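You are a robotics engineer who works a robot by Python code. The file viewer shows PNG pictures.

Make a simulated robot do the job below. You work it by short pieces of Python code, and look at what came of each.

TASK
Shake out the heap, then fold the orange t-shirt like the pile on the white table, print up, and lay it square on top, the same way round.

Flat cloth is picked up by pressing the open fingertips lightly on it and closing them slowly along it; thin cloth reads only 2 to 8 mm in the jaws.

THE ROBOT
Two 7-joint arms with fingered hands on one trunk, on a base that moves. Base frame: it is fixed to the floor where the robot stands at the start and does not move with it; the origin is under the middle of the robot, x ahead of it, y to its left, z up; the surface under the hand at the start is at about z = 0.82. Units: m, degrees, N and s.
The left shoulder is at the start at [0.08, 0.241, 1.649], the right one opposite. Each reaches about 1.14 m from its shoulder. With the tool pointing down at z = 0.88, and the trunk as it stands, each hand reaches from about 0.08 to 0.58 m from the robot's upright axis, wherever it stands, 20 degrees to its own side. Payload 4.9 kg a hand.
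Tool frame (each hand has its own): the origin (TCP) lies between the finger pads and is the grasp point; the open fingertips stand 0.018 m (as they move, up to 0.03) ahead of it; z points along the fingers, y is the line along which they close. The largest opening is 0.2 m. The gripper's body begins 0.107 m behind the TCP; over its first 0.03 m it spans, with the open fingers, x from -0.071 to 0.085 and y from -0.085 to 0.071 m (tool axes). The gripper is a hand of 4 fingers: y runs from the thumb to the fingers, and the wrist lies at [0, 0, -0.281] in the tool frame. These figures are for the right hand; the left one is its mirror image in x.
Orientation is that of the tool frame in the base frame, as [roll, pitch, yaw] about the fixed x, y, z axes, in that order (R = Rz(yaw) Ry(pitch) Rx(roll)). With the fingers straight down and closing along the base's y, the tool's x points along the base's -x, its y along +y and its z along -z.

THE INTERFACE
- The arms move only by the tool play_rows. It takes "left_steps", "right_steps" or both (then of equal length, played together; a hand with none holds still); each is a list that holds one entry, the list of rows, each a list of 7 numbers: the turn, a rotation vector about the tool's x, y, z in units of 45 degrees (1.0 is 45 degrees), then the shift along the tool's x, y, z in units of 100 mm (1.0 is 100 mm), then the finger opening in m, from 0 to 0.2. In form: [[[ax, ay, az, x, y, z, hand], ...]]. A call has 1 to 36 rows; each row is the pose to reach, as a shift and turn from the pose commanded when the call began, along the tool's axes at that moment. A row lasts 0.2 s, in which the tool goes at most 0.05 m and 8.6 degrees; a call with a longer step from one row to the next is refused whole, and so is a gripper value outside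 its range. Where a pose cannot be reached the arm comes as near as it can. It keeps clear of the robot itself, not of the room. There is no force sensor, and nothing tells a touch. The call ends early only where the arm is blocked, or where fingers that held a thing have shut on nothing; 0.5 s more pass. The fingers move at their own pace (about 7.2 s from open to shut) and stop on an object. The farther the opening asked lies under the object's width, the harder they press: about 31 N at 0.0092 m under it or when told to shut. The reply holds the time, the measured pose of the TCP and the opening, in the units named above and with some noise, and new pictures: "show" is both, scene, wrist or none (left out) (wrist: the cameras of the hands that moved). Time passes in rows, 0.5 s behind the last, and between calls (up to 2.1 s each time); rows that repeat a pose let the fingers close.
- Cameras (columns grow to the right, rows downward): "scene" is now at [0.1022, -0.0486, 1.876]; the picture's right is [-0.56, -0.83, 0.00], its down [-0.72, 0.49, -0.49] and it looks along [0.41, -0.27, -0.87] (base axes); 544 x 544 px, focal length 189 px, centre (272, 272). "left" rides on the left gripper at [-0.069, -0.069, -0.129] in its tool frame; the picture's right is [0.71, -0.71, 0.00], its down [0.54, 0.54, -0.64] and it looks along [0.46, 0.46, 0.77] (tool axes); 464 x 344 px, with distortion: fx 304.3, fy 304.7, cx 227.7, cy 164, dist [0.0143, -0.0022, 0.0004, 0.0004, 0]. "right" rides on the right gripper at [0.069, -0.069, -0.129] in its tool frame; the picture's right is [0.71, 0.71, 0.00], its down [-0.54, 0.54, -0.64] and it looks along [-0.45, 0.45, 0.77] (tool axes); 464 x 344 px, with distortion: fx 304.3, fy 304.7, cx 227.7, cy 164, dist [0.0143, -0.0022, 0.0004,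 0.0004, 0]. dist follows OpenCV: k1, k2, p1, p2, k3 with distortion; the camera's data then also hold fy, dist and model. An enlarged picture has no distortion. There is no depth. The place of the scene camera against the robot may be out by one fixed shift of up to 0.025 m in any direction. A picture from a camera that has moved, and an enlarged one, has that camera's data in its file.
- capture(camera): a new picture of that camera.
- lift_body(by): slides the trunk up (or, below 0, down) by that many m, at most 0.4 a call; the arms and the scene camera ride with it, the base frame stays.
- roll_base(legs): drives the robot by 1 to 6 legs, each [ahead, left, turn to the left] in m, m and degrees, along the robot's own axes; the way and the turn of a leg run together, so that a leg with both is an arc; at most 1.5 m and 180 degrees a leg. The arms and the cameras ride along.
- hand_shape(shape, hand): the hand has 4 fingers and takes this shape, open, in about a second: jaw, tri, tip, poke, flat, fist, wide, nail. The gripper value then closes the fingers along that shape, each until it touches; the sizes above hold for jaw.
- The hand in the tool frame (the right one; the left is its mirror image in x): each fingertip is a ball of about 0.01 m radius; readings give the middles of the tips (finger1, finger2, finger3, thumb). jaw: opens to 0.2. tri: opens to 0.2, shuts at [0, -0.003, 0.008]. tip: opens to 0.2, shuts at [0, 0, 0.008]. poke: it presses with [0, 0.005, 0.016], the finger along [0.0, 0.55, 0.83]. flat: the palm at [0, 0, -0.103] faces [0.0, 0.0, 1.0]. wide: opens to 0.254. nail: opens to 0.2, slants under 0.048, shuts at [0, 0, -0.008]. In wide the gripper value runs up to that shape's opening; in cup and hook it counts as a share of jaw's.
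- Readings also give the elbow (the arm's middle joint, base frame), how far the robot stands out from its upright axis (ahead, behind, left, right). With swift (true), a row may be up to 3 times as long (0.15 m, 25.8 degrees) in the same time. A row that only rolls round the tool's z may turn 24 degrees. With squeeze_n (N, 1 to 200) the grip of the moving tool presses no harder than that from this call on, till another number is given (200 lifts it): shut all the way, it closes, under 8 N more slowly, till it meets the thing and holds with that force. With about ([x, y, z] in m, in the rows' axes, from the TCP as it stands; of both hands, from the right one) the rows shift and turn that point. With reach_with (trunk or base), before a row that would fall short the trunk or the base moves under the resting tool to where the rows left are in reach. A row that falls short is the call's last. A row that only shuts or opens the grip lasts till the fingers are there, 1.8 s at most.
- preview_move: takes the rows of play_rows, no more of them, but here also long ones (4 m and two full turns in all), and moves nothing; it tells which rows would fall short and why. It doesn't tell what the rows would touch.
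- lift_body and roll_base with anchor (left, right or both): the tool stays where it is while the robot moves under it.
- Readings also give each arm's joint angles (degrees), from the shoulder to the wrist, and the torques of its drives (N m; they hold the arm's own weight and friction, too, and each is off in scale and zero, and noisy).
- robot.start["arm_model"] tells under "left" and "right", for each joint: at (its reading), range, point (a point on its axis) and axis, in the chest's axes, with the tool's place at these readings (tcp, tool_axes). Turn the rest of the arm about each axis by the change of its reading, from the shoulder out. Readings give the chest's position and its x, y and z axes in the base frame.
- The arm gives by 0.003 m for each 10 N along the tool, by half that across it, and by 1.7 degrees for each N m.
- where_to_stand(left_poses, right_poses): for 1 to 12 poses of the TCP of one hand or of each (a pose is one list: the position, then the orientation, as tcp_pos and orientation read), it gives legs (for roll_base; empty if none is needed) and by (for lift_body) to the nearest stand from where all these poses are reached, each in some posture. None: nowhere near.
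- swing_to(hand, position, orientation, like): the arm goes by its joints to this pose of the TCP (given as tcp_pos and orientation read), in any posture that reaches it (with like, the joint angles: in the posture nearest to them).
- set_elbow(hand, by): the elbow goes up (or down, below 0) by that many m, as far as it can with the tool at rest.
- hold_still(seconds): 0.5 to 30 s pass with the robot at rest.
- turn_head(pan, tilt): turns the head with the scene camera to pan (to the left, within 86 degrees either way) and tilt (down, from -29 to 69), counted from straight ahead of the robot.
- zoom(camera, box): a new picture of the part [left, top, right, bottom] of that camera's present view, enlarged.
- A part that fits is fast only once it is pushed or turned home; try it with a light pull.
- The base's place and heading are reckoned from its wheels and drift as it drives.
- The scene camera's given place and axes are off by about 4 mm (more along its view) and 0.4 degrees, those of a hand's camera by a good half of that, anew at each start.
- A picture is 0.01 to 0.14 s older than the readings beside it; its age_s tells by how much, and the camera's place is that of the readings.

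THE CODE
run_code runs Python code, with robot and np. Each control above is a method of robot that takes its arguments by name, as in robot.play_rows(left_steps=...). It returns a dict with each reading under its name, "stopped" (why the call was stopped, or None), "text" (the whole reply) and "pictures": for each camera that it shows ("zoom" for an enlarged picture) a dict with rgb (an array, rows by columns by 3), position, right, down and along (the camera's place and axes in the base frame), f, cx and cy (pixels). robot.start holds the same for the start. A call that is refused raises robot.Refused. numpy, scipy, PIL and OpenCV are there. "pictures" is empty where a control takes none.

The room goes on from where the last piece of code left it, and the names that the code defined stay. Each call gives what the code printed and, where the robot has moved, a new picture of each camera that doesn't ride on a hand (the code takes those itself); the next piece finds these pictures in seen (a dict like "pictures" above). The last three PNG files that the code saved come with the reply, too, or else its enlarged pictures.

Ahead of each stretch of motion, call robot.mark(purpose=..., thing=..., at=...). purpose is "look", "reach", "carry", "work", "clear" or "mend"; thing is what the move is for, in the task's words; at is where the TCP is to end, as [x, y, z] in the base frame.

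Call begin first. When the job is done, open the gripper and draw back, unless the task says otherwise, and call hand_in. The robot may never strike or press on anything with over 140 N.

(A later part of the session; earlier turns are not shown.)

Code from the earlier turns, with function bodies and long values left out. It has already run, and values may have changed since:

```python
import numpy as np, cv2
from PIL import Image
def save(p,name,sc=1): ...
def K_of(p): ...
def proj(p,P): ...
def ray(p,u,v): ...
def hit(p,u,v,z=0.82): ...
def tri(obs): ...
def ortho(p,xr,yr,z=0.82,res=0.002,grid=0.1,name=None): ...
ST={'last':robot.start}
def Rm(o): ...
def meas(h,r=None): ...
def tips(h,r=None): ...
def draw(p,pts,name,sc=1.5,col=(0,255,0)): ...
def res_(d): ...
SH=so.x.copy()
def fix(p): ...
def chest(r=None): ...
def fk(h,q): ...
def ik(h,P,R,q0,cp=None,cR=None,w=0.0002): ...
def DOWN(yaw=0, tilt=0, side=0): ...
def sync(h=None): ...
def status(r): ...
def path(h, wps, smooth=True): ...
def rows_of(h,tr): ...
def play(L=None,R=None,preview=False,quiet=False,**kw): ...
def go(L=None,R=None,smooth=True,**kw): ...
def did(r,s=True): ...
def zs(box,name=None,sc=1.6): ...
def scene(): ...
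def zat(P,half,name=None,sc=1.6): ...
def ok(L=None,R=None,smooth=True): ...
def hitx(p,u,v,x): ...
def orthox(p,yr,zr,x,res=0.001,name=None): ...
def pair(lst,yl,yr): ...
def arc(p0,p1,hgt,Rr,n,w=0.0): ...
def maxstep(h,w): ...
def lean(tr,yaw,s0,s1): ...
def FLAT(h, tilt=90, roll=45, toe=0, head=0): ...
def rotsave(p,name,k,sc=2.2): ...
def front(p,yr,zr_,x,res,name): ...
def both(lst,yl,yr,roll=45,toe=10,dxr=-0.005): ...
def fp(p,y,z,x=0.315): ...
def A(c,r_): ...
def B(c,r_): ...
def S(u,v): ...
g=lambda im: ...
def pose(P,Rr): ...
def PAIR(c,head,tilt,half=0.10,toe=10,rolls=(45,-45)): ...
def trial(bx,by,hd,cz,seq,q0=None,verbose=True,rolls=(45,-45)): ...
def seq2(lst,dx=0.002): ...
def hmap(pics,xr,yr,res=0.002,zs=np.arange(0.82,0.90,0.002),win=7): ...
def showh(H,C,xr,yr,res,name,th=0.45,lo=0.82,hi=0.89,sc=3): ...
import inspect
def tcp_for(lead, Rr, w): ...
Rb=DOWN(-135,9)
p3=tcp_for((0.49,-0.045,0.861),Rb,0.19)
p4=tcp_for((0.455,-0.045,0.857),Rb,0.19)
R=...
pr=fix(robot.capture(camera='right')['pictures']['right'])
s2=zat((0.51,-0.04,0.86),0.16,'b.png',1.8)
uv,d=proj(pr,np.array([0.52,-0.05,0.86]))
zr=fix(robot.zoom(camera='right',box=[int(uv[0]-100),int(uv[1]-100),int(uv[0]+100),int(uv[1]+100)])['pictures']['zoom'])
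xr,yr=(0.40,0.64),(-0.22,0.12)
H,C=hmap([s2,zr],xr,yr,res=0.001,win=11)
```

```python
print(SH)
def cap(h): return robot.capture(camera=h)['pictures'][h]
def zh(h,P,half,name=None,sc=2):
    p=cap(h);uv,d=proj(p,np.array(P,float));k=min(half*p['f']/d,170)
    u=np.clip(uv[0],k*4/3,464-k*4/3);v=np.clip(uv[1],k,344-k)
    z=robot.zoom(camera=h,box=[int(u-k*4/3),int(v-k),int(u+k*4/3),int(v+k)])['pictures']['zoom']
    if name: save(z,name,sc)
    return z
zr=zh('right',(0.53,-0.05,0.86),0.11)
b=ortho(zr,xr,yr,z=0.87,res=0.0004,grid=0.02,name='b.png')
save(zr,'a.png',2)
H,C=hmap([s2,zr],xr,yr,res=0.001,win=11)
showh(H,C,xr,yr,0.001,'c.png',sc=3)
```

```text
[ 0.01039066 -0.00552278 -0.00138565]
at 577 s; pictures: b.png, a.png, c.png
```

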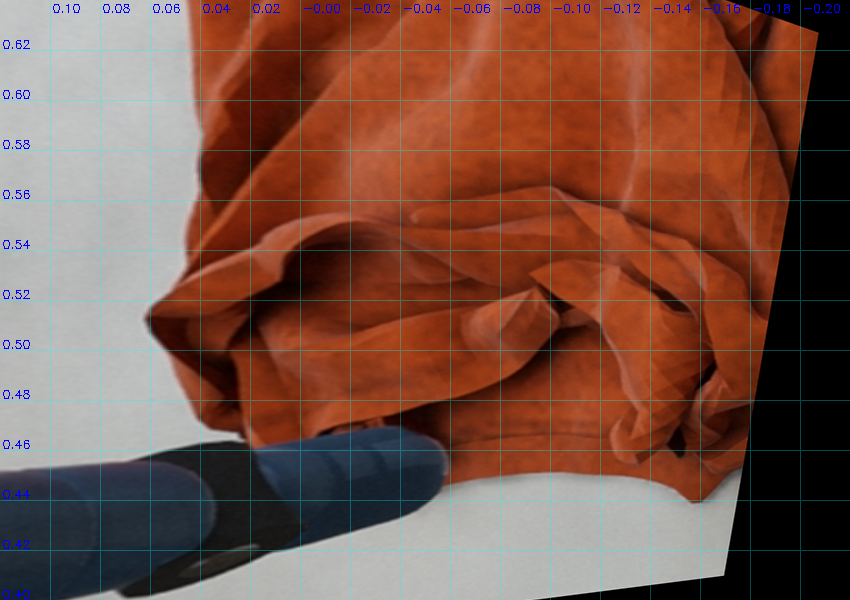

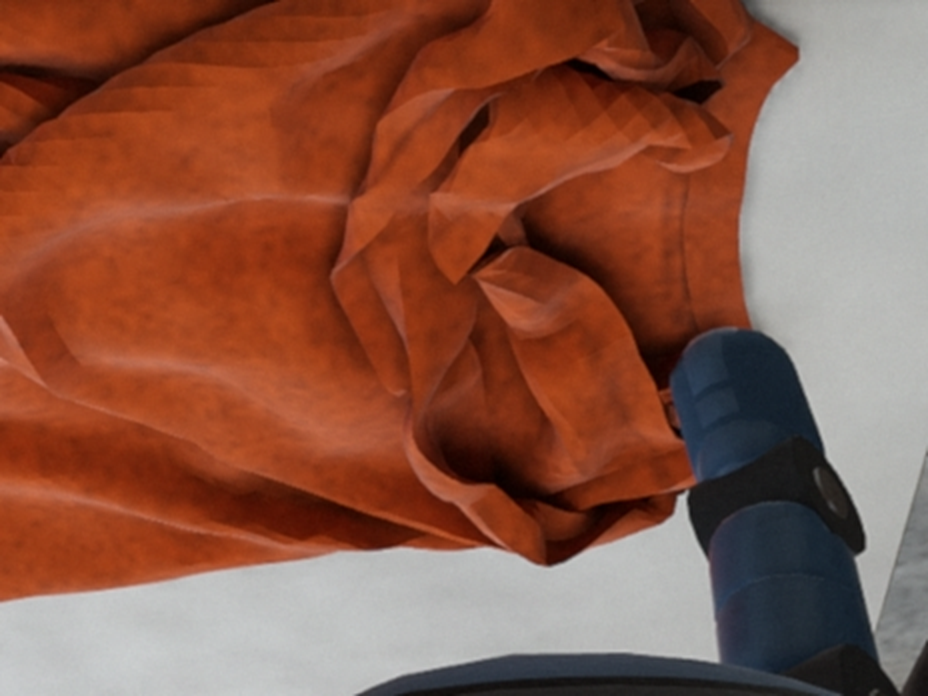

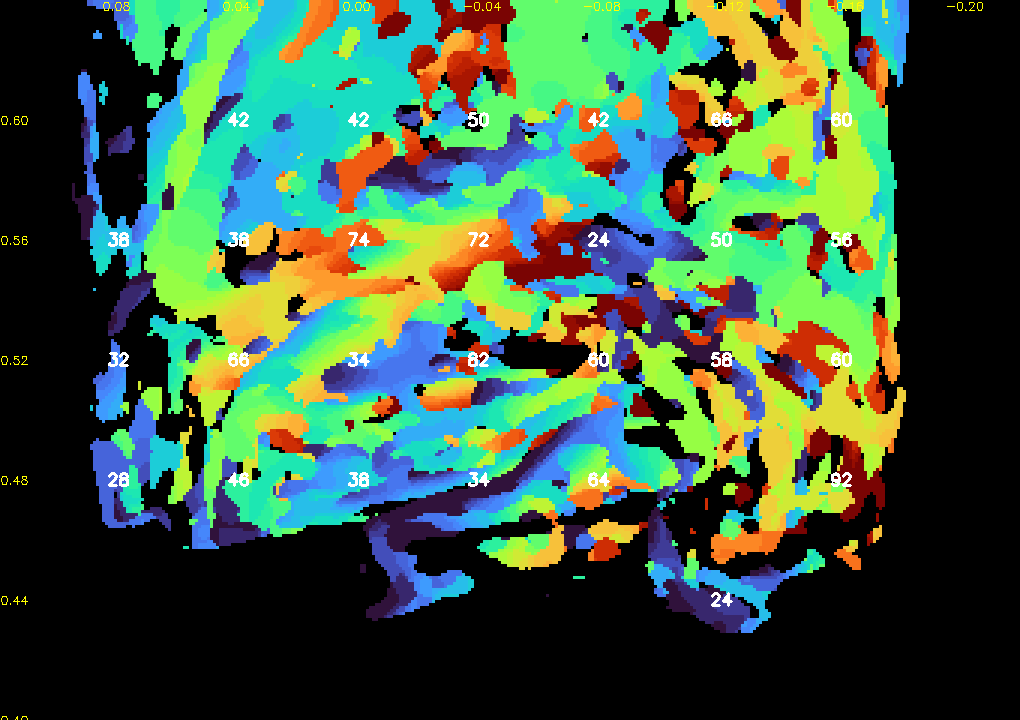

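```python
ql=np.array(ST['last']['left_joint angles']);qr=np.array(ST['last']['right_joint angles'])
for bx,cz in ((-0.35,1.379),(-0.35,1.32),(-0.40,1.32)):
    print(bx,cz)
    cp=np.array([bx+0.003,-0.045,cz]);a,b=ql.copy(),qr.copy()
    for (pl_,Rl,pr_,Rr) in [((0.527,0.04,0.865),DOWN(180,15,-12),(0.527,-0.15,0.865),DOWN(0,15,12)),((0.45,0.06,0.87),DOWN(180,45,-12),(0.45,-0.15,0.87),DOWN(0,45,12)),((0.32,0.06,0.87),DOWN(180,45,-12),(0.32,-0.15,0.87),DOWN(0,45,12))]:
        a,e,el=ik('left',pl_,Rl,a,cp,np.eye(3));b,e2,er=ik('right',pr_,Rr,b,cp,np.eye(3));print('  ',e,a,el,'|',e2,b,er)
    trial(bx,-0.045,0,cz,[((0.25,-0.045,0.83),0,88),((0.325,-0.045,0.83),0,88),((0.34,-0.045,0.92),0,80),((0.45,-0.045,1.1),0,40),((0.5,-0.045,1.22),0,10)],q0=(a,b))
for h,ro,toe in (('left',45,10),('right',-45,10)):
    Rr=FLAT(h,88,ro,toe);cam=np.array([-0.069 if h=='left' else 0.069,-0.069,-0.129]);print(h,Rr.apply(cam),np.round(Rr.apply(np.array([[1,0,0],[0,1,0],[-1,0,0],[0,-1,0]])*0.05),3))
```

```text
-0.35 1.379
   0.0 [  20.9   82.6 -115.1   63.4   92.3  -45.5  -43.9] [0.153 0.322 1.305] | 0.0 [  24.4   80.2 -110.9   64.3   88.5  -48.   -45.9] [ 0.142 -0.428  1.291]
   0.0 [  44.5   61.  -106.5   99.5   16.   -55.4   -6.2] [0.03  0.441 1.152] | 0.0 [  46.2   58.  -104.3   99.6   15.7  -55.7  -10.4] [ 0.015 -0.525  1.136]
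   0.0 [  55.3   58.  -116.9  118.1    5.8  -65.8   -0.8] [-0.032  0.482  1.126] | 0.0 [  58.    55.1 -115.9  118.3    5.7  -65.4   -5. ] [-0.052 -0.565  1.111]
   [ 0.25 -0.04  0.83] 0 88 | 0.0001 [  63.9   45.6 -145.   103.2  -70.4  -69.4  -19.7] [-0.118  0.454  1.042] | 0.0011 [  69.5   43.4 -145.   103.2  -73.4  -64.6   69.4] [-0.148 -0.539  1.033]
   [ 0.32 -0.04  0.83] 0 88 | 0.0 [  58.3   45.5 -135.4   96.7  -67.3  -63.3  -17.7] [-0.088  0.438  1.044] | 0.0 [  63.5   42.6 -134.7   96.7  -70.6  -58.5   71. ] [-0.118 -0.521  1.032]
   [ 0.34 -0.04  0.92] 0 80 | 0.0 [  57.6   54.8 -129.7  113.6  -45.2  -64.   -32.3] [-0.056  0.478  1.099] | 0.0 [  61.6   51.9 -129.   113.7  -46.4  -60.4   54.9] [-0.082 -0.563  1.085]
   [ 0.45 -0.04  1.1 ] 0 40 | 0.0 [ 43.2  79.8 -91.2 111.1  46.2 -68.7 -65.1] [0.079 0.47  1.299] | 0.0 [ 44.   78.6 -90.4 111.3  46.  -69.   23.6] [ 0.073 -0.557  1.293]
   [ 0.5  -0.04  1.22] 0 10 | 0.0 [ 26.3  88.6 -72.9  73.7  83.5 -92.1 -89.6] [0.148 0.363 1.381] | 0.0 [ 26.9  88.  -72.2  74.   83.1 -92.5  -0.1] [ 0.146 -0.45   1.379]
-0.35 1.32
   0.0 [  22.7   87.5 -113.7   68.2   93.7  -48.4  -42.1] [0.153 0.337 1.284] | 0.0 [  26.2   84.9 -109.5   69.1   90.1  -51.   -43.9] [ 0.143 -0.443  1.27 ]
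   0.0 [  44.    68.  -105.8  104.7   21.4  -58.6   -3.6] [0.051 0.456 1.142] | 0.0 [  45.7   64.9 -103.7  104.8   21.   -59.2   -7.6] [ 0.037 -0.541  1.124]
   0.0 [  52.9   65.  -114.   123.6   11.8  -69.8    2.3] [-0.002  0.494  1.116] | 0.0 [  55.4   61.9 -112.8  123.8   11.5  -69.7   -1.8] [-0.021 -0.579  1.098]
   [ 0.25 -0.04  0.83] 0 88 | 0.0 [  53.4   55.8 -145.   112.5  -60.3  -81.   -20.6] [-0.042  0.467  1.04 ] | 0.0 [  58.2   53.7 -144.7  112.6  -62.9  -76.7   68. ] [-0.07 -0.56  1.03]
   [ 0.32 -0.04  0.83] 0 88 | 0.0 [  49.6   57.1 -137.5  106.   -56.   -74.6  -17.8] [-0.016  0.455  1.052] | 0.0 [  53.9   54.6 -136.5  106.   -58.6  -70.6   70.4] [-0.042 -0.546  1.039]
   [ 0.34 -0.04  0.92] 0 80 | 0.0 [  50.1   66.7 -129.9  120.8  -36.7  -73.7  -27.8] [0.011 0.486 1.119] | 0.0 [  53.5   64.  -128.9  120.9  -38.   -70.7   59.5] [-0.012 -0.578  1.103]
   [ 0.45 -0.04  1.1 ] 0 40 | 0.0 [ 42.8  85.1 -87.6 111.8  52.5 -70.4 -65.2] [0.084 0.472 1.284] | 0.0 [ 43.7  83.9 -86.8 112.   52.2 -70.8  23.6] [ 0.08  -0.56   1.278]
   [ 0.5  -0.04  1.22] 0 10 | 0.0 [ 25.2  93.3 -71.3  70.8  86.9 -94.9 -90.3] [0.149 0.354 1.36 ] | 0.0 [ 25.9  92.8 -70.6  71.1  86.6 -95.2  -0.7] [ 0.147 -0.441  1.358]
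-0.4 1.32
   0.0 [  16.9   84.3 -110.4   53.    98.8  -51.4  -53.1] [0.113 0.292 1.262] | 0.0 [  20.    82.3 -106.1   54.1   94.8  -53.5  -54.4] [ 0.106 -0.396  1.252]
   0.0 [  40.8   65.7 -100.4   96.2   24.5  -55.6  -10.8] [0.011 0.433 1.129] | 0.0 [ 42.   63.  -98.1  96.4  24.  -56.3 -14.3] [-1.000e-03 -5.170e-01  1.114e+00]
   0.0 [  51.2   62.3 -108.2  116.8   15.   -66.7   -4.5] [-0.047  0.479  1.1  ] | 0.0 [  53.2   59.3 -106.8  116.9   14.8  -66.8   -8.2] [-0.064 -0.562  1.084]
   [ 0.25 -0.04  0.83] 0 88 | 0.0 [  38.8   65.  -144.8  108.3  -49.   -88.3  -10.1] [-0.     0.425  1.1  ] | 0.0 [  59.2   51.7 -138.2  108.4  -62.   -68.9   67.3] [-0.126 -0.553  1.021]
   [ 0.32 -0.04  0.83] 0 88 | 0.0 [  36.1   66.8 -139.8  100.6  -45.5  -80.9   -6.5] [0.017 0.413 1.115] | 0.0 [  53.5   52.3 -129.9  100.7  -58.4  -63.2   69.9] [-0.094 -0.535  1.028]
   [ 0.34 -0.04  0.92] 0 80 | 0.0 [  38.7   78.2 -133.1  115.   -29.4  -76.7  -13.4] [0.036 0.446 1.201] | 0.0 [  52.5   62.5 -123.4  115.1  -35.7  -64.5   58.1] [-0.057 -0.568  1.096]
   [ 0.45 -0.04  1.1 ] 0 40 | 0.0 [ 39.6  92.4 -93.4 103.   57.8 -60.8 -65.3] [0.05  0.453 1.337] | 0.0 [ 40.3  82.5 -84.8 103.2  53.2 -69.   17.6] [ 0.045 -0.538  1.268]
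   [ 0.5  -0.04  1.22] 0 10 | 0.0 [ 19.8  97.2 -77.   56.2  90.9 -91.  -98.5] [0.109 0.312 1.386] | 0.0 [ 19.4  93.3 -69.4  56.6  83.6 -95.1  -9. ] [ 0.112 -0.394  1.363]
left [-0.11001809  0.11848523  0.00450204] [[-0.005 -0.035  0.035]
 [-0.007 -0.035 -0.035]
 [ 0.005  0.035 -0.035]
 [ 0.007  0.035  0.035]]
right [-0.13031659 -0.02297833 -0.09301926] [[-0.007  0.035 -0.035]
 [-0.005  0.035  0.035]
 [ 0.007 -0.035  0.035]
 [ 0.005 -0.035 -0.035]]
at 577 s; pictures: none, as the robot has not moved
```

```python
robot.mark(purpose='reach',thing='hem of the orange t-shirt',at=[0.527,0.04,0.865])
r=did(robot.roll_base(legs=[[-0.457,-0.04,0.0]]))
r=did(robot.lift_body(by=-0.055))
s=zat((0.55,-0.04,0.86),0.22,'a.png',1.8)
s2=zat((0.51,-0.04,0.86),0.16)
a=ortho(s2,xr,yr,z=0.865,res=0.0004,grid=0.02,name='b.png')
print(s2['position'])
```

```text
t 580.2 stopped None
left [0.2014 0.2407 0.9995] [179.8   0.   -0.4] w 0.0387 q [56.6, 108.3, -117.5, 120.6, 93.2, -57.2, -29.9] elb [-0.012, 0.525, 1.502]
right [ 0.0753 -0.2885  0.99  ] [-1.797e+02  1.000e-01 -1.455e+02] w 0.1888 q [54.2, 106.6, -117.6, 137.3, 80.6, -59.4, -44.6] elb [-0.034, -0.626, 1.489]
base [-0.3746, -0.0417, -2.0] chest [-0.3739, -0.0427, 1.3794]
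t 581.5 stopped None
left [0.202  0.241  0.9445] [179.8   0.   -0.4] w 0.0387 q [56.5, 108.2, -117.5, 120.4, 93.1, -57.3, -30.0] elb [-0.011, 0.526, 1.447]
right [ 0.0761 -0.2889  0.935 ] [-179.7    0.  -145.5] w 0.1888 q [54.2, 106.4, -117.7, 137.2, 80.5, -59.4, -44.7] elb [-0.034, -0.626, 1.434]
base [-0.3746, -0.0417, -2.0] chest [-0.3735, -0.0427, 1.3258]
[-0.24550934 -0.05962278  1.55941435]
at 581 s; pictures: scene, a.png, b.png
```

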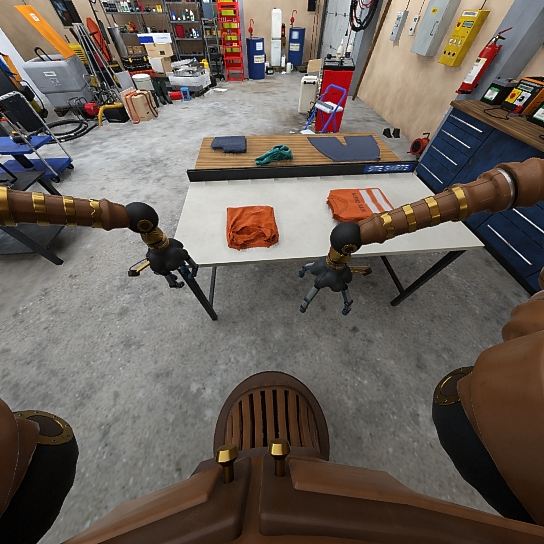

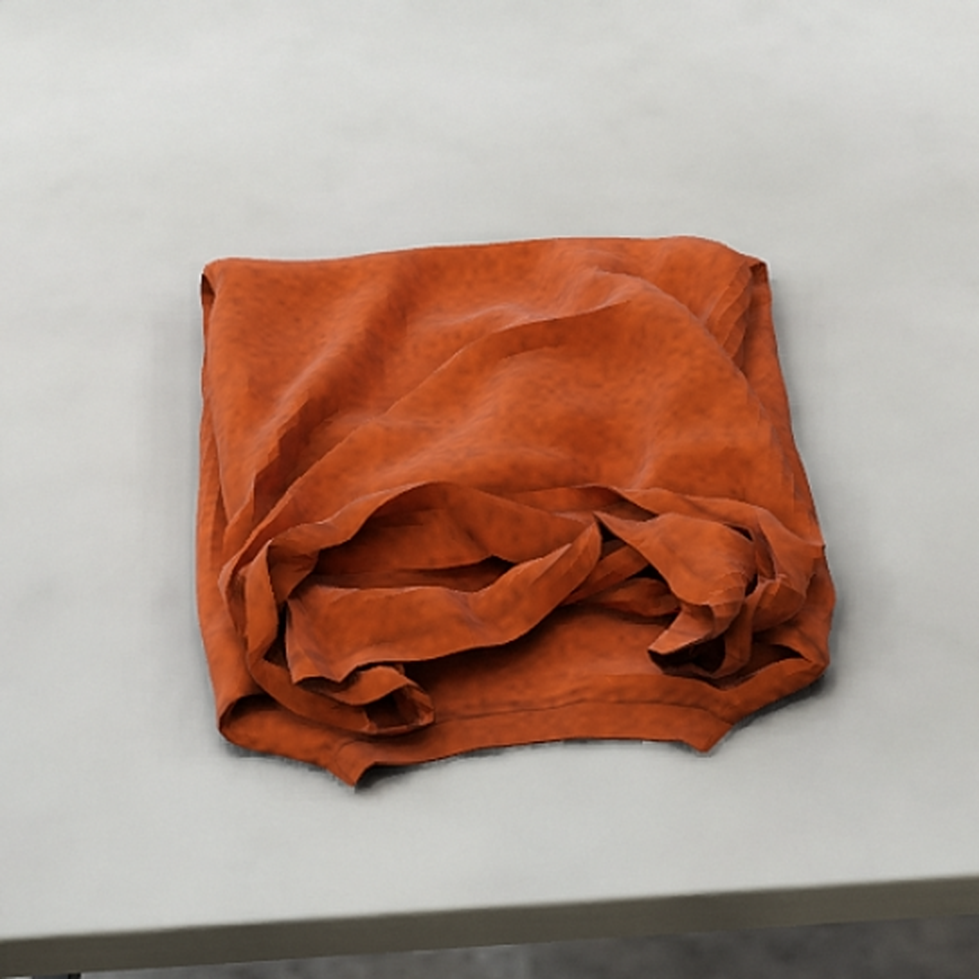

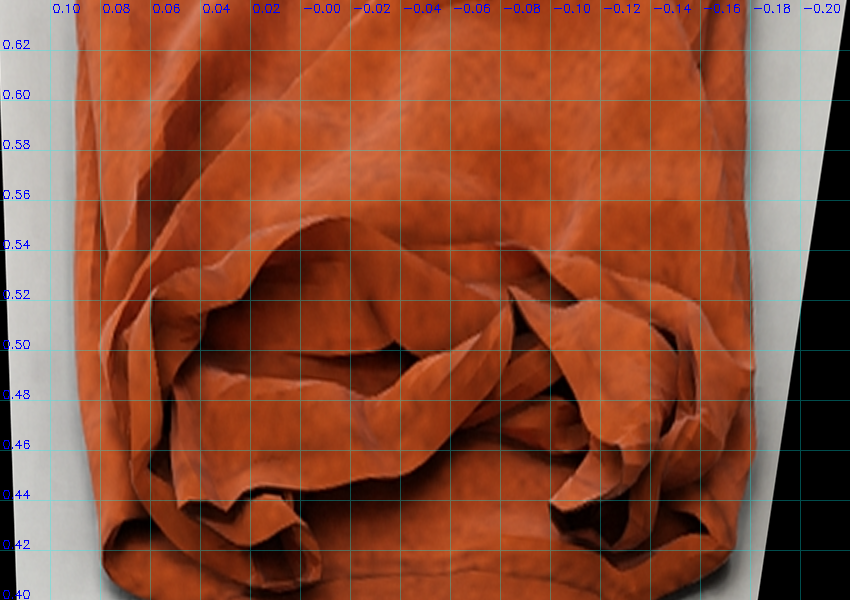

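```python
RL1=DOWN(180,8,-10);RR1=DOWN(0,10,10)
L=[((0.42,0.12,0.96),DOWN(180,6,-6),0.045,14),((0.512,0.055,0.905),RL1,0.045,12)]
R=[((0.38,-0.21,0.97),DOWN(12,6,6),0.045,14),((0.515,-0.15,0.905),RR1,0.045,12)]
print(maxstep('left',L),maxstep('right',R))
if ok(L,R): r=go(L,R)
s2=zat((0.51,-0.04,0.87),0.18,'a.png',1.8)
zl=zh('left',(0.51,0.05,0.865),0.07,'b.png');zr=zh('right',(0.51,-0.15,0.865),0.07,'c.png')
```

```text
0.022343437160634902 0.028392246583900747
every row is in reach
left fingertips at the last pose, as now bent (base frame): [[0.484, 0.053, 0.893], [0.513, 0.024, 0.901], [0.543, 0.055, 0.9], [0.513, 0.084, 0.892]]
right fingertips at the last pose, as now bent (base frame): [[0.413, -0.145, 0.88], [0.517, -0.045, 0.916], [0.62, -0.151, 0.916], [0.517, -0.251, 0.879]]
t 587.3 stopped None
left [0.5122 0.0544 0.9042] [169.9  -7.8   1.7] w 0.0439 q [23.8, 89.5, -110.2, 63.5, 101.5, -59.0, -49.9] elb [0.139, 0.326, 1.306]
right [ 0.5151 -0.1497  0.9052] [169.9  10.  178.2] w 0.0445 q [19.6, 88.3, -108.5, 61.1, 98.8, -58.7, -50.9] elb [0.123, -0.413, 1.298]
base [-0.3746, -0.0417, -2.0] chest [-0.3703, -0.0428, 1.3243]
at 587 s; pictures: scene, a.png, b.png, c.png
```

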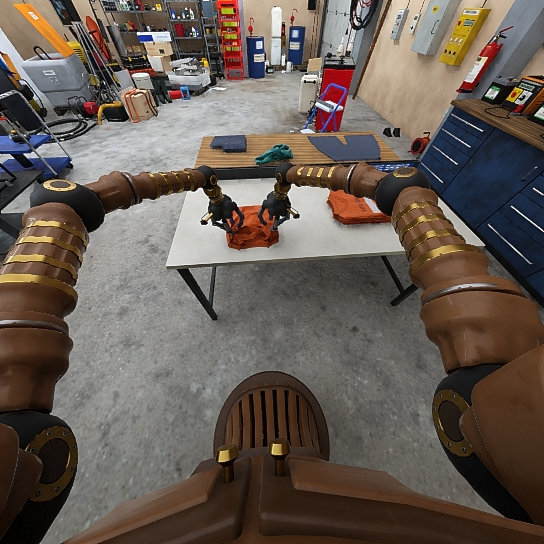

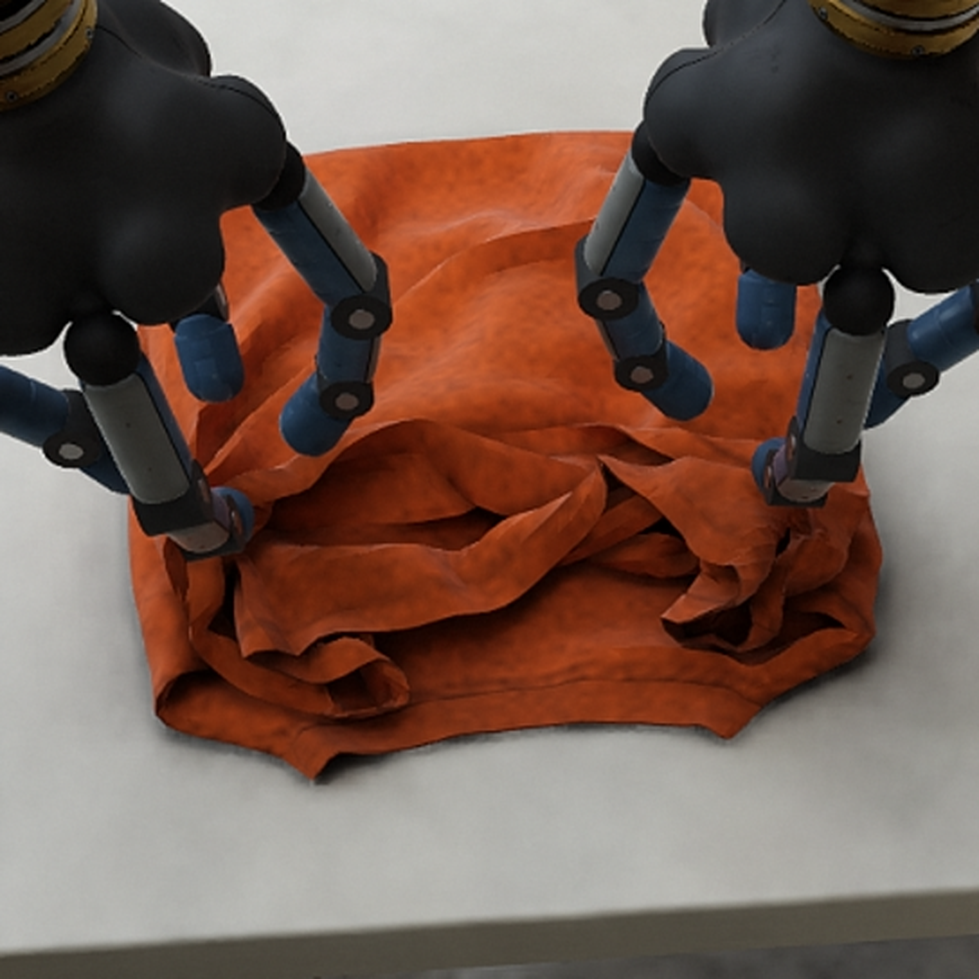

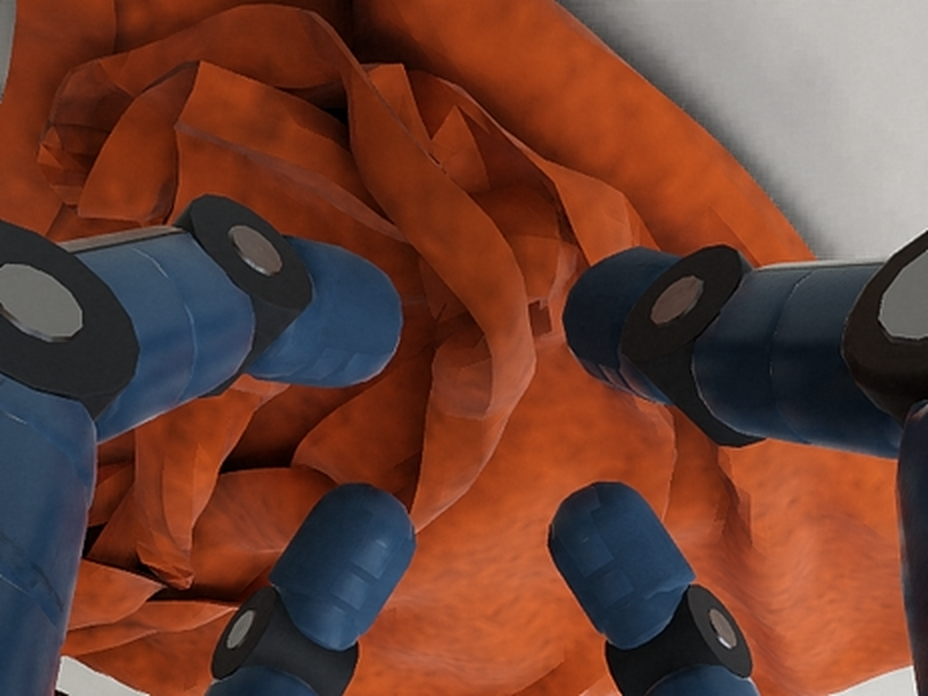

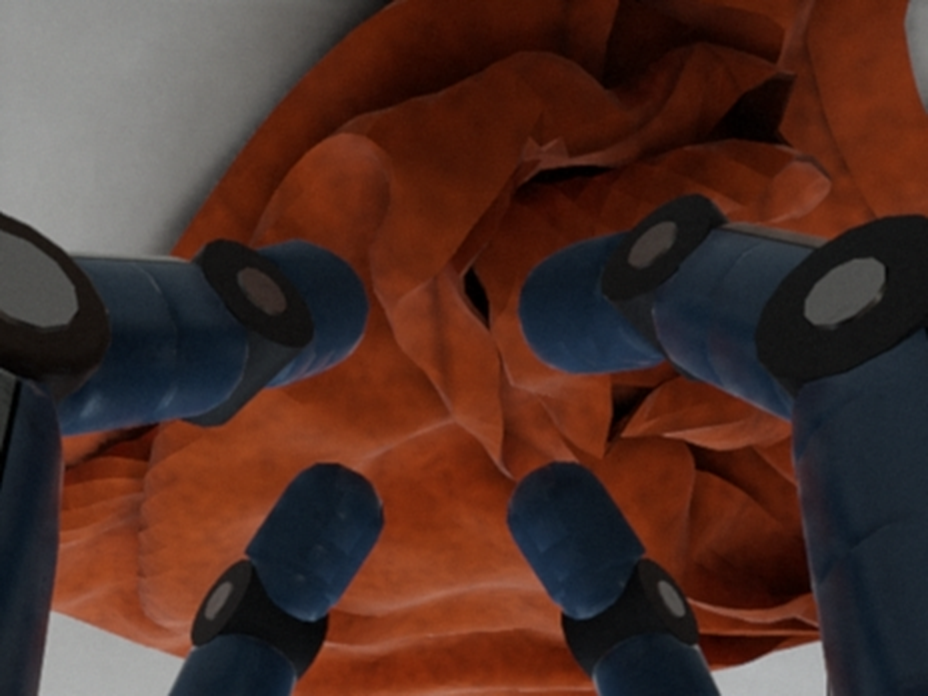

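```python
robot.mark(purpose='work',thing='hem of the orange t-shirt',at=[0.45,0.065,0.875])
L=[((0.516,0.05,0.868),None,None,4),(None,None,0.0,3)]
R=[((0.518,-0.147,0.864),None,None,4),(None,None,0.0,3)]
r=go(L,R)
L=[((0.505,0.052,0.885),DOWN(180,14,-10),None,3)]
R=[((0.507,-0.149,0.883),DOWN(0,16,10),None,3)]
r=go(L,R)
s2=zat((0.51,-0.04,0.87),0.18,'a.png',1.8)
zl=zh('left',(0.51,0.05,0.875),0.08,'b.png');zr=zh('right',(0.51,-0.15,0.875),0.08,'c.png')
```

```text
t 591.2 stopped None
left [0.5167 0.0495 0.8672] [169.9  -7.8   1.6] w 0.0 q [21.7, 86.6, -111.5, 59.5, 101.2, -57.1, -51.6] elb [0.142, 0.31, 1.283]
right [ 0.5186 -0.1462  0.864 ] [169.9  10.  178.2] w 0.0 q [17.8, 84.6, -108.7, 57.0, 97.5, -57.0, -52.6] elb [0.125, -0.399, 1.27]
base [-0.3746, -0.0417, -2.0] chest [-0.3701, -0.0427, 1.3249]
t 592.3 stopped None
left [0.5059 0.0517 0.8848] [169.5 -13.6   2.6] w 0.0 q [26.2, 90.2, -113.7, 71.3, 94.2, -50.6, -41.2] elb [0.133, 0.344, 1.31]
right [ 0.5072 -0.1488  0.8832] [169.4  15.8 177.2] w 0.0 q [22.4, 88.8, -112.4, 69.5, 91.5, -49.9, -41.9] elb [0.116, -0.436, 1.3]
base [-0.3747, -0.0417, -2.0] chest [-0.3704, -0.0427, 1.3246]
at 593 s; pictures: scene, a.png, b.png, c.png
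```

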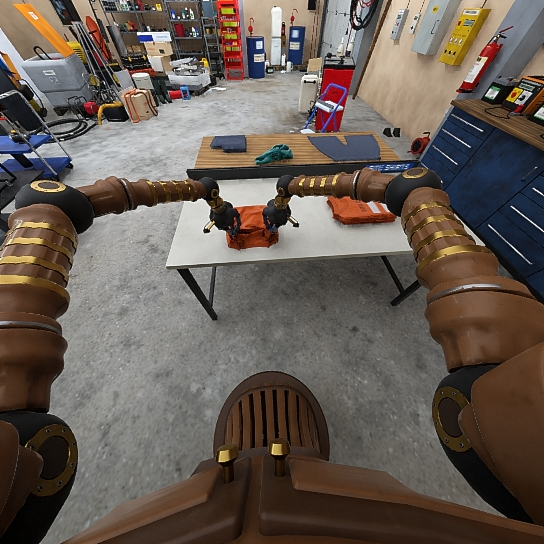

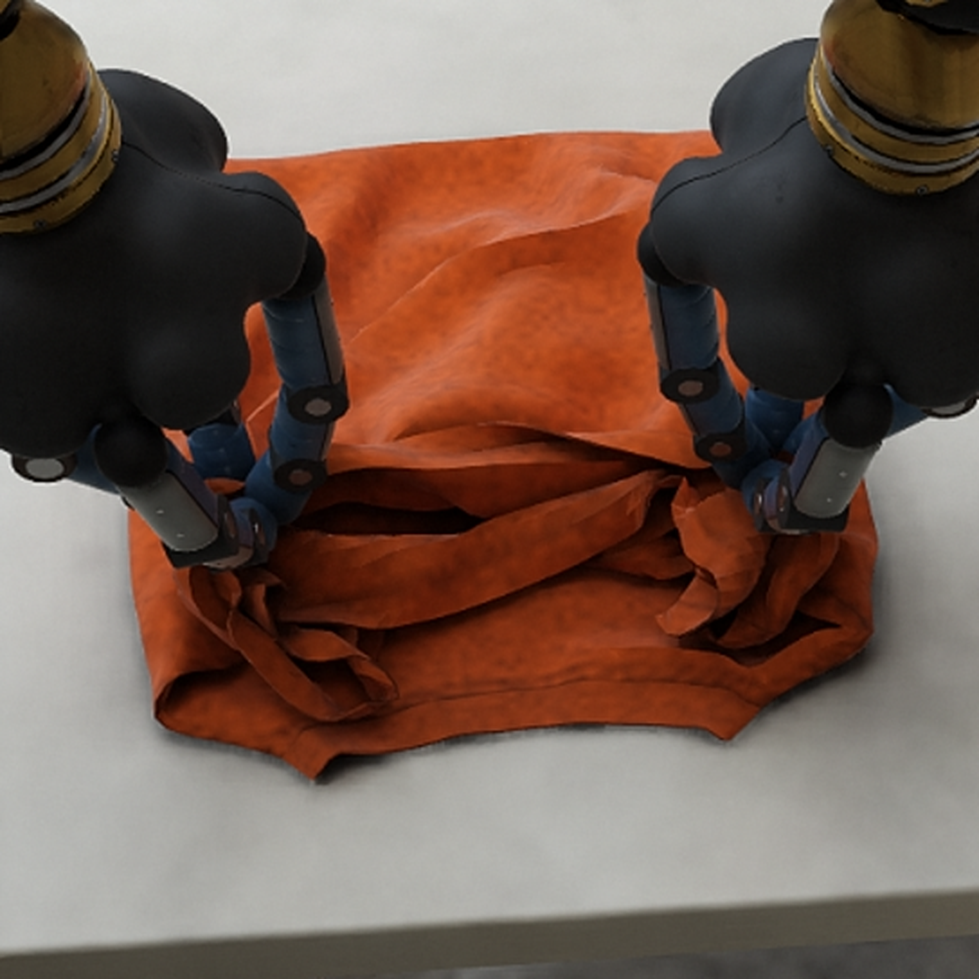

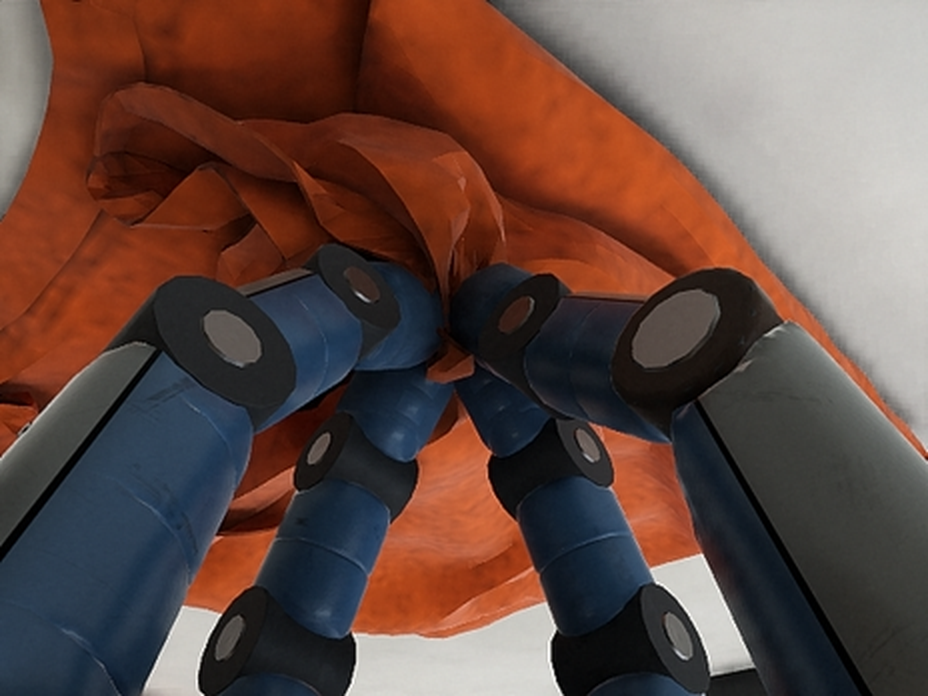

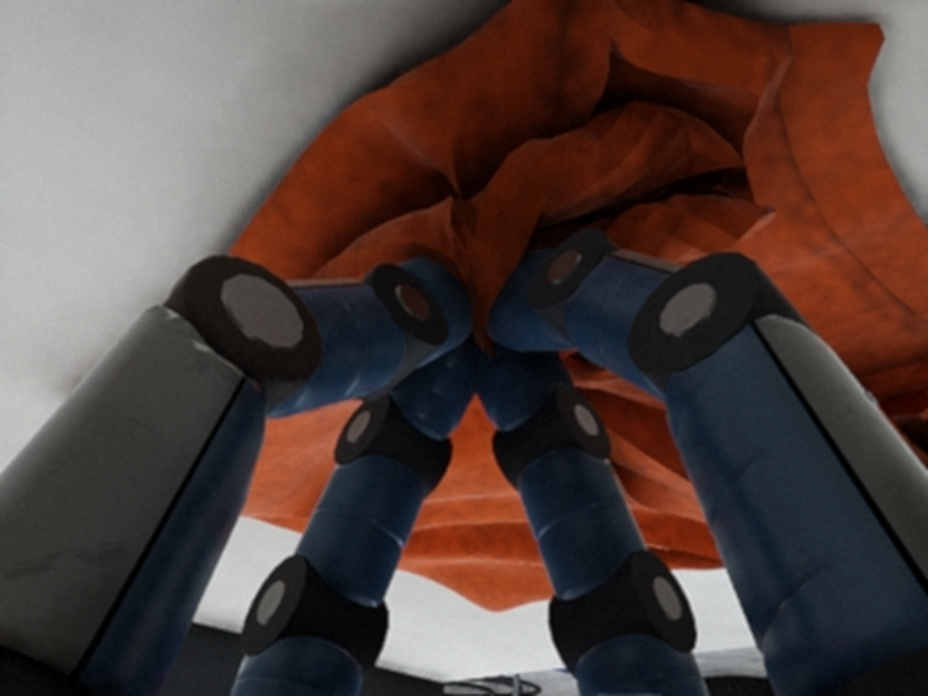

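```python
status(ST['last'])
robot.mark(purpose='work',thing='hem of the orange t-shirt',at=[0.45,0.066,0.885])
L=[((0.48,0.059,0.895),DOWN(180,26,-12),None,4),((0.452,0.066,0.888),DOWN(180,38,-14),None,4)]
R=[((0.482,-0.156,0.895),DOWN(0,27,12),None,4),((0.455,-0.162,0.888),DOWN(0,38,14),None,4)]
if ok(L,R): r=go(L,R)
s2=zat((0.55,-0.04,0.87),0.22,'a.png',1.8)
zl=zh('left',(0.47,0.05,0.875),0.09,'b.png');zr=zh('right',(0.47,-0.15,0.875),0.09,'c.png')
```

```text
t 592.3 stopped None
left [0.5059 0.0517 0.8848] [169.5 -13.6   2.6] w 0.0 q [26.2, 90.2, -113.7, 71.3, 94.2, -50.6, -41.2] elb [0.133, 0.344, 1.31]
right [ 0.5072 -0.1488  0.8832] [169.4  15.8 177.2] w 0.0 q [22.4, 88.8, -112.4, 69.5, 91.5, -49.9, -41.9] elb [0.116, -0.436, 1.3]
base [-0.3747, -0.0417, -2.0] chest [-0.3704, -0.0427, 1.3246]
every row is in reach
left fingertips at the last pose, as now bent (base frame): [[0.448, 0.06, 0.873], [0.457, 0.052, 0.88], [0.467, 0.068, 0.885], [0.458, 0.075, 0.878]]
right fingertips at the last pose, as now bent (base frame): [[0.45, -0.156, 0.874], [0.461, -0.151, 0.881], [0.468, -0.161, 0.886], [0.461, -0.17, 0.879]]
t 594.6 stopped None
left [0.4523 0.0653 0.888 ] [162.2 -36.6  10.7] w 0.0 q [38.5, 90.5, -119.2, 101.3, 37.8, -42.1, 11.1] elb [0.09, 0.433, 1.308]
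right [ 0.4545 -0.1612  0.8883] [162.2  36.6 169.3] w 0.0 q [34.8, 88.9, -117.4, 98.2, 40.2, -41.5, 6.3] elb [0.073, -0.524, 1.297]
base [-0.3747, -0.0417, -2.0] chest [-0.3716, -0.0427, 1.3239]
at 595 s; pictures: scene, a.png, b.png, c.png
```

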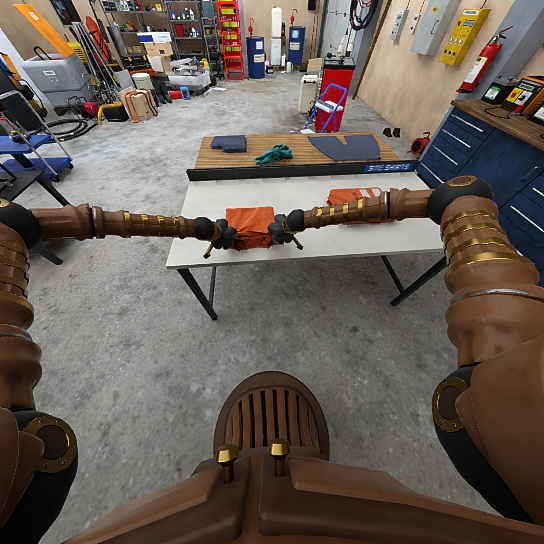

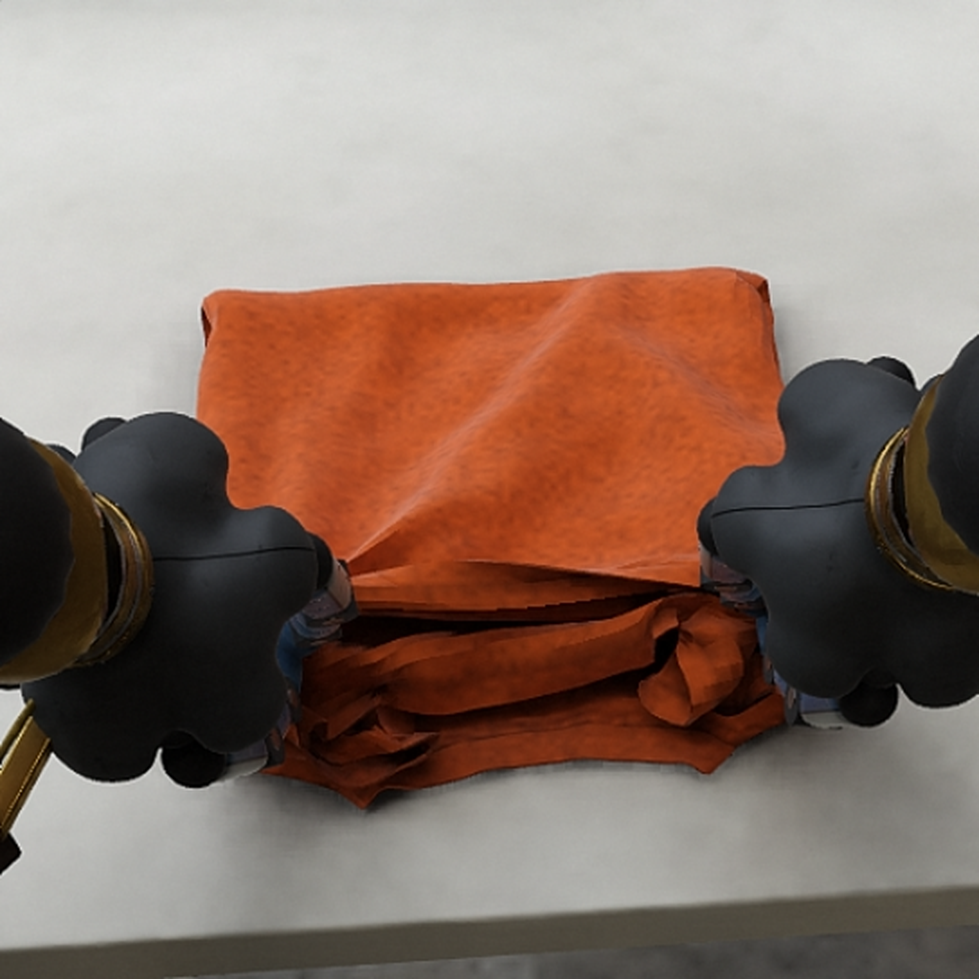

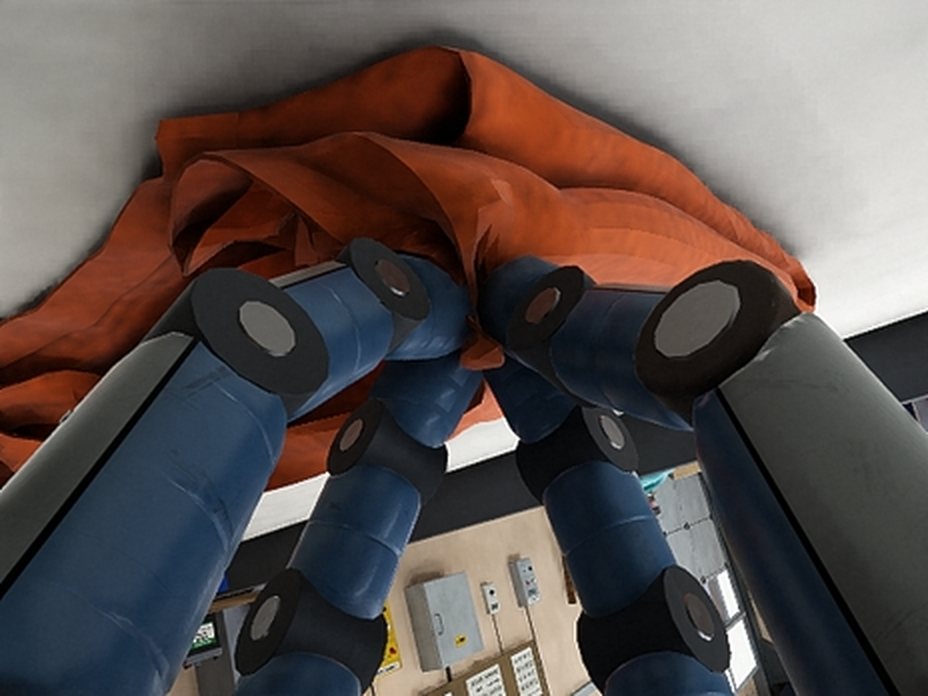

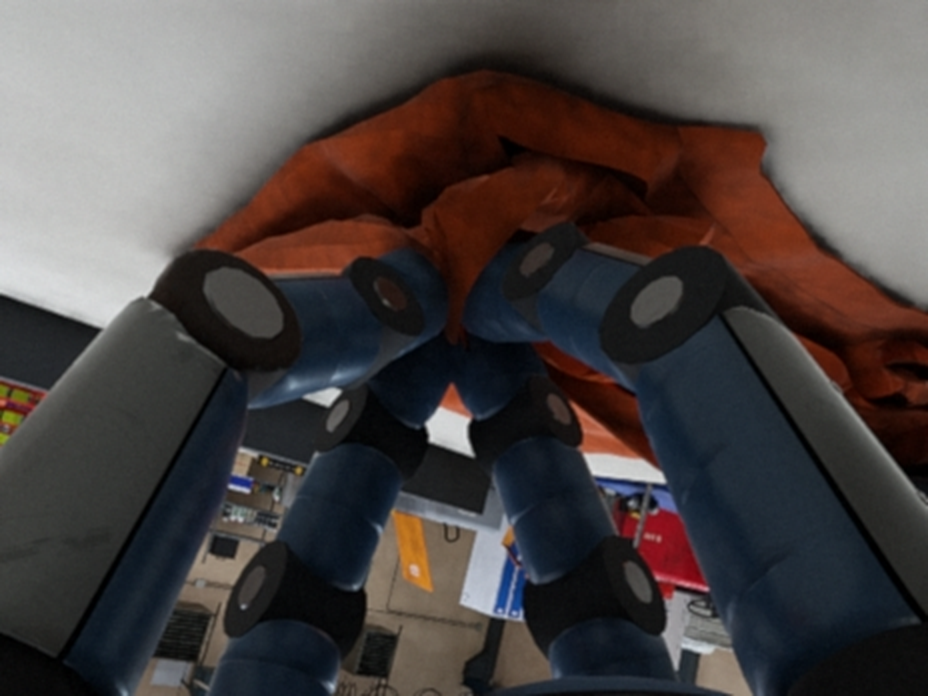

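```python
o1=ortho(s,(0.32,0.82),(-0.27,0.18),z=0.83,res=0.0007,grid=0.05);o2=ortho(s2,(0.32,0.82),(-0.27,0.18),z=0.83,res=0.0007,grid=0.05)
Image.fromarray(np.hstack([o1,o2])).save('a.png')
z3=zat((0.45,-0.045,0.86),0.12,'b.png',1.8)
for h in ('left','right'): print(h,np.round(tips(h).mean(0),4))
# collar tips and shoulder corners by two cameras
S=lambda u,v:(s2,u/1.8,v/1.8)
print('L collar',tri([S(365,808),(zl,160/2,122/2)]));print('R collar',tri([S(707,772),(zr,764/2,135/2)]))
print('L shoulder',hit(zl,445/2,47/2,0.825),'R shoulder',hit(zr,485/2,70/2,0.825))
print('L fold',tri([S(207,300),(zl,810/2,280/2)]))
print('edge',hit(s2,20/1.8,948/1.8,0.821),hit(s2,960/1.8,885/1.8,0.821))
```

```text
left [0.4573 0.0626 0.8795]
right [ 0.4586 -0.1594  0.8795]
L collar (array([0.40739421, 0.02806845, 0.82462043]), [np.float64(2.193535356046876e-05), np.float64(2.1935353560508445e-05)])
R collar (array([ 0.41322947, -0.11938626,  0.82314588]), [np.float64(0.0011895177126763372), np.float64(0.0011895177126761839)])
L shoulder [0.44064734 0.08210719 0.825     ] R shoulder [ 0.45033522 -0.1742244   0.825     ]
L fold (array([0.74883959, 0.09830107, 0.83403316]), [np.float64(0.0005906109578029394), np.float64(0.0005906109578030312)])
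edge [0.35153391 0.17066888 0.821     ] [ 0.33827301 -0.21783149  0.821     ]
at 595 s; pictures: a.png, b.png
```

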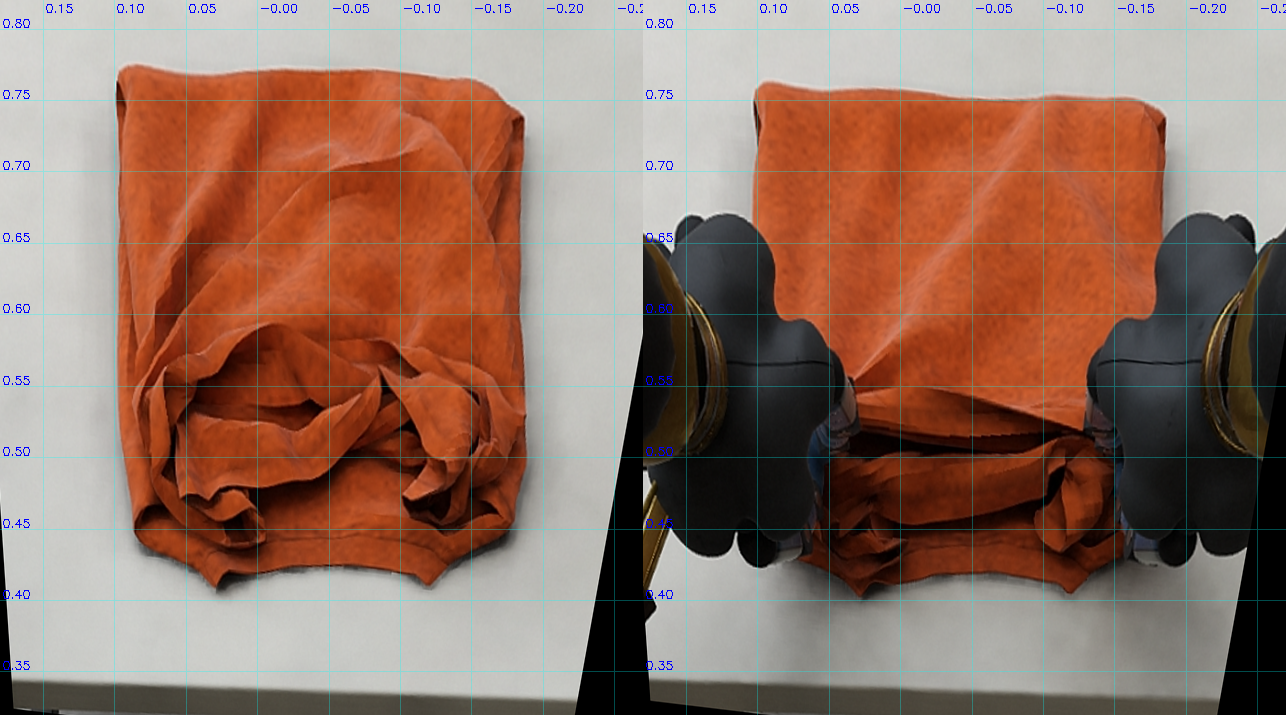

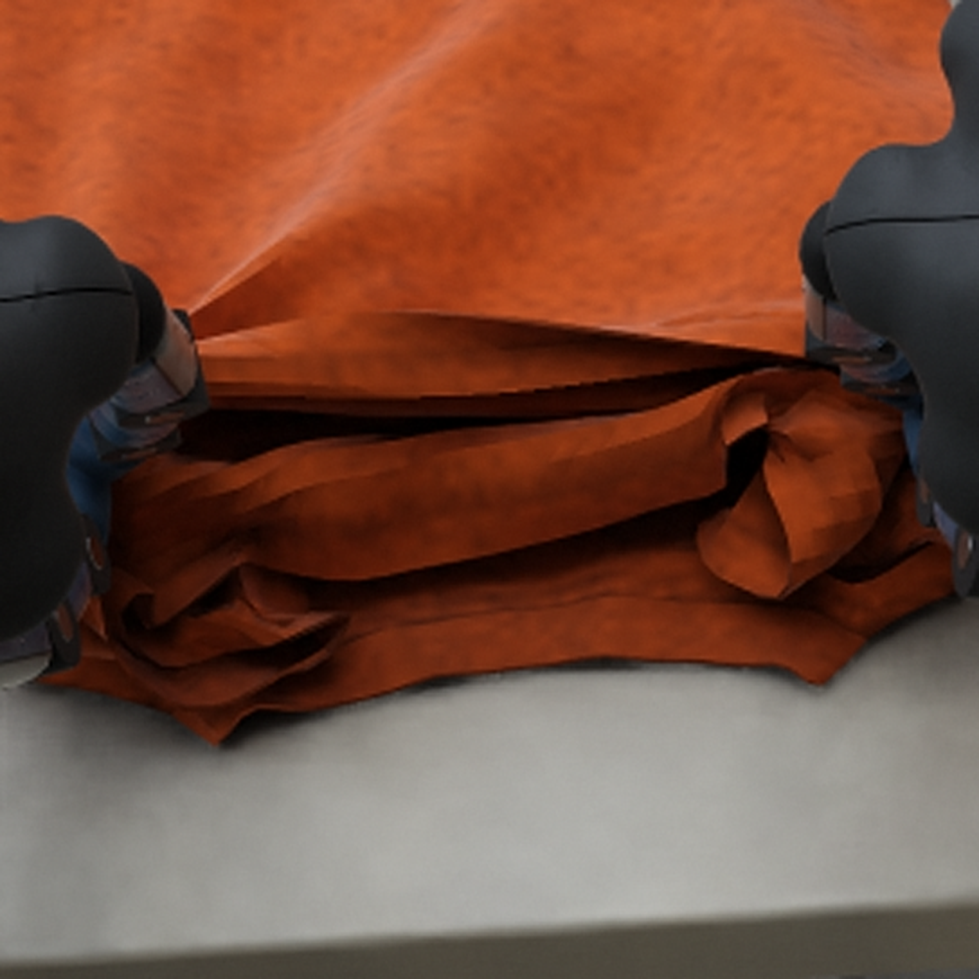

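```python
L=[((0.448,0.068,0.875),DOWN(180,44,-14),None,3),(None,None,0.028,2)]
R=[((0.451,-0.163,0.877),DOWN(0,44,14),None,3),(None,None,0.028,2)]
robot.mark(purpose='work',thing='hem of the orange t-shirt',at=[0.448,0.068,0.875])
r=go(L,R,quiet=True)
robot.mark(purpose='clear',thing='orange t-shirt',at=[0.45,0.085,0.96])
L=[((0.418,0.076,0.90),DOWN(180,42,-13),0.035,4),((0.44,0.085,0.96),DOWN(180,22,-8),0.04,6)]
R=[((0.421,-0.171,0.902),DOWN(0,42,13),0.035,4),((0.44,-0.18,0.96),DOWN(0,22,8),0.04,6)]
if ok(L,R): r=go(L,R)
s2=zat((0.53,-0.04,0.86),0.2,'a.png',1.8)
zl=zh('left',(0.47,0.03,0.85),0.12,'b.png');zr=zh('right',(0.47,-0.12,0.85),0.12,'c.png')
```

```text
every row is in reach
left fingertips at the last pose, as now bent (base frame): [[0.421, 0.083, 0.943], [0.443, 0.061, 0.956], [0.465, 0.086, 0.961], [0.443, 0.108, 0.949]]
right fingertips at the last pose, as now bent (base frame): [[0.429, -0.178, 0.953], [0.441, -0.165, 0.96], [0.453, -0.18, 0.962], [0.442, -0.196, 0.954]]
t 599.7 stopped None
left [0.44   0.0849 0.9596] [171.3 -21.8   3.1] w 0.0396 q [34.8, 104.8, -119.3, 97.1, 81.9, -42.8, -18.3] elb [0.097, 0.402, 1.42]
right [ 0.4398 -0.1792  0.9608] [171.4  21.9 176.6] w 0.04 q [31.1, 102.7, -117.3, 94.3, 82.1, -44.8, -21.0] elb [0.083, -0.496, 1.405]
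base [-0.3747, -0.0417, -2.0] chest [-0.3713, -0.0428, 1.3251]
at 600 s; pictures: scene, a.png, b.png, c.png
```

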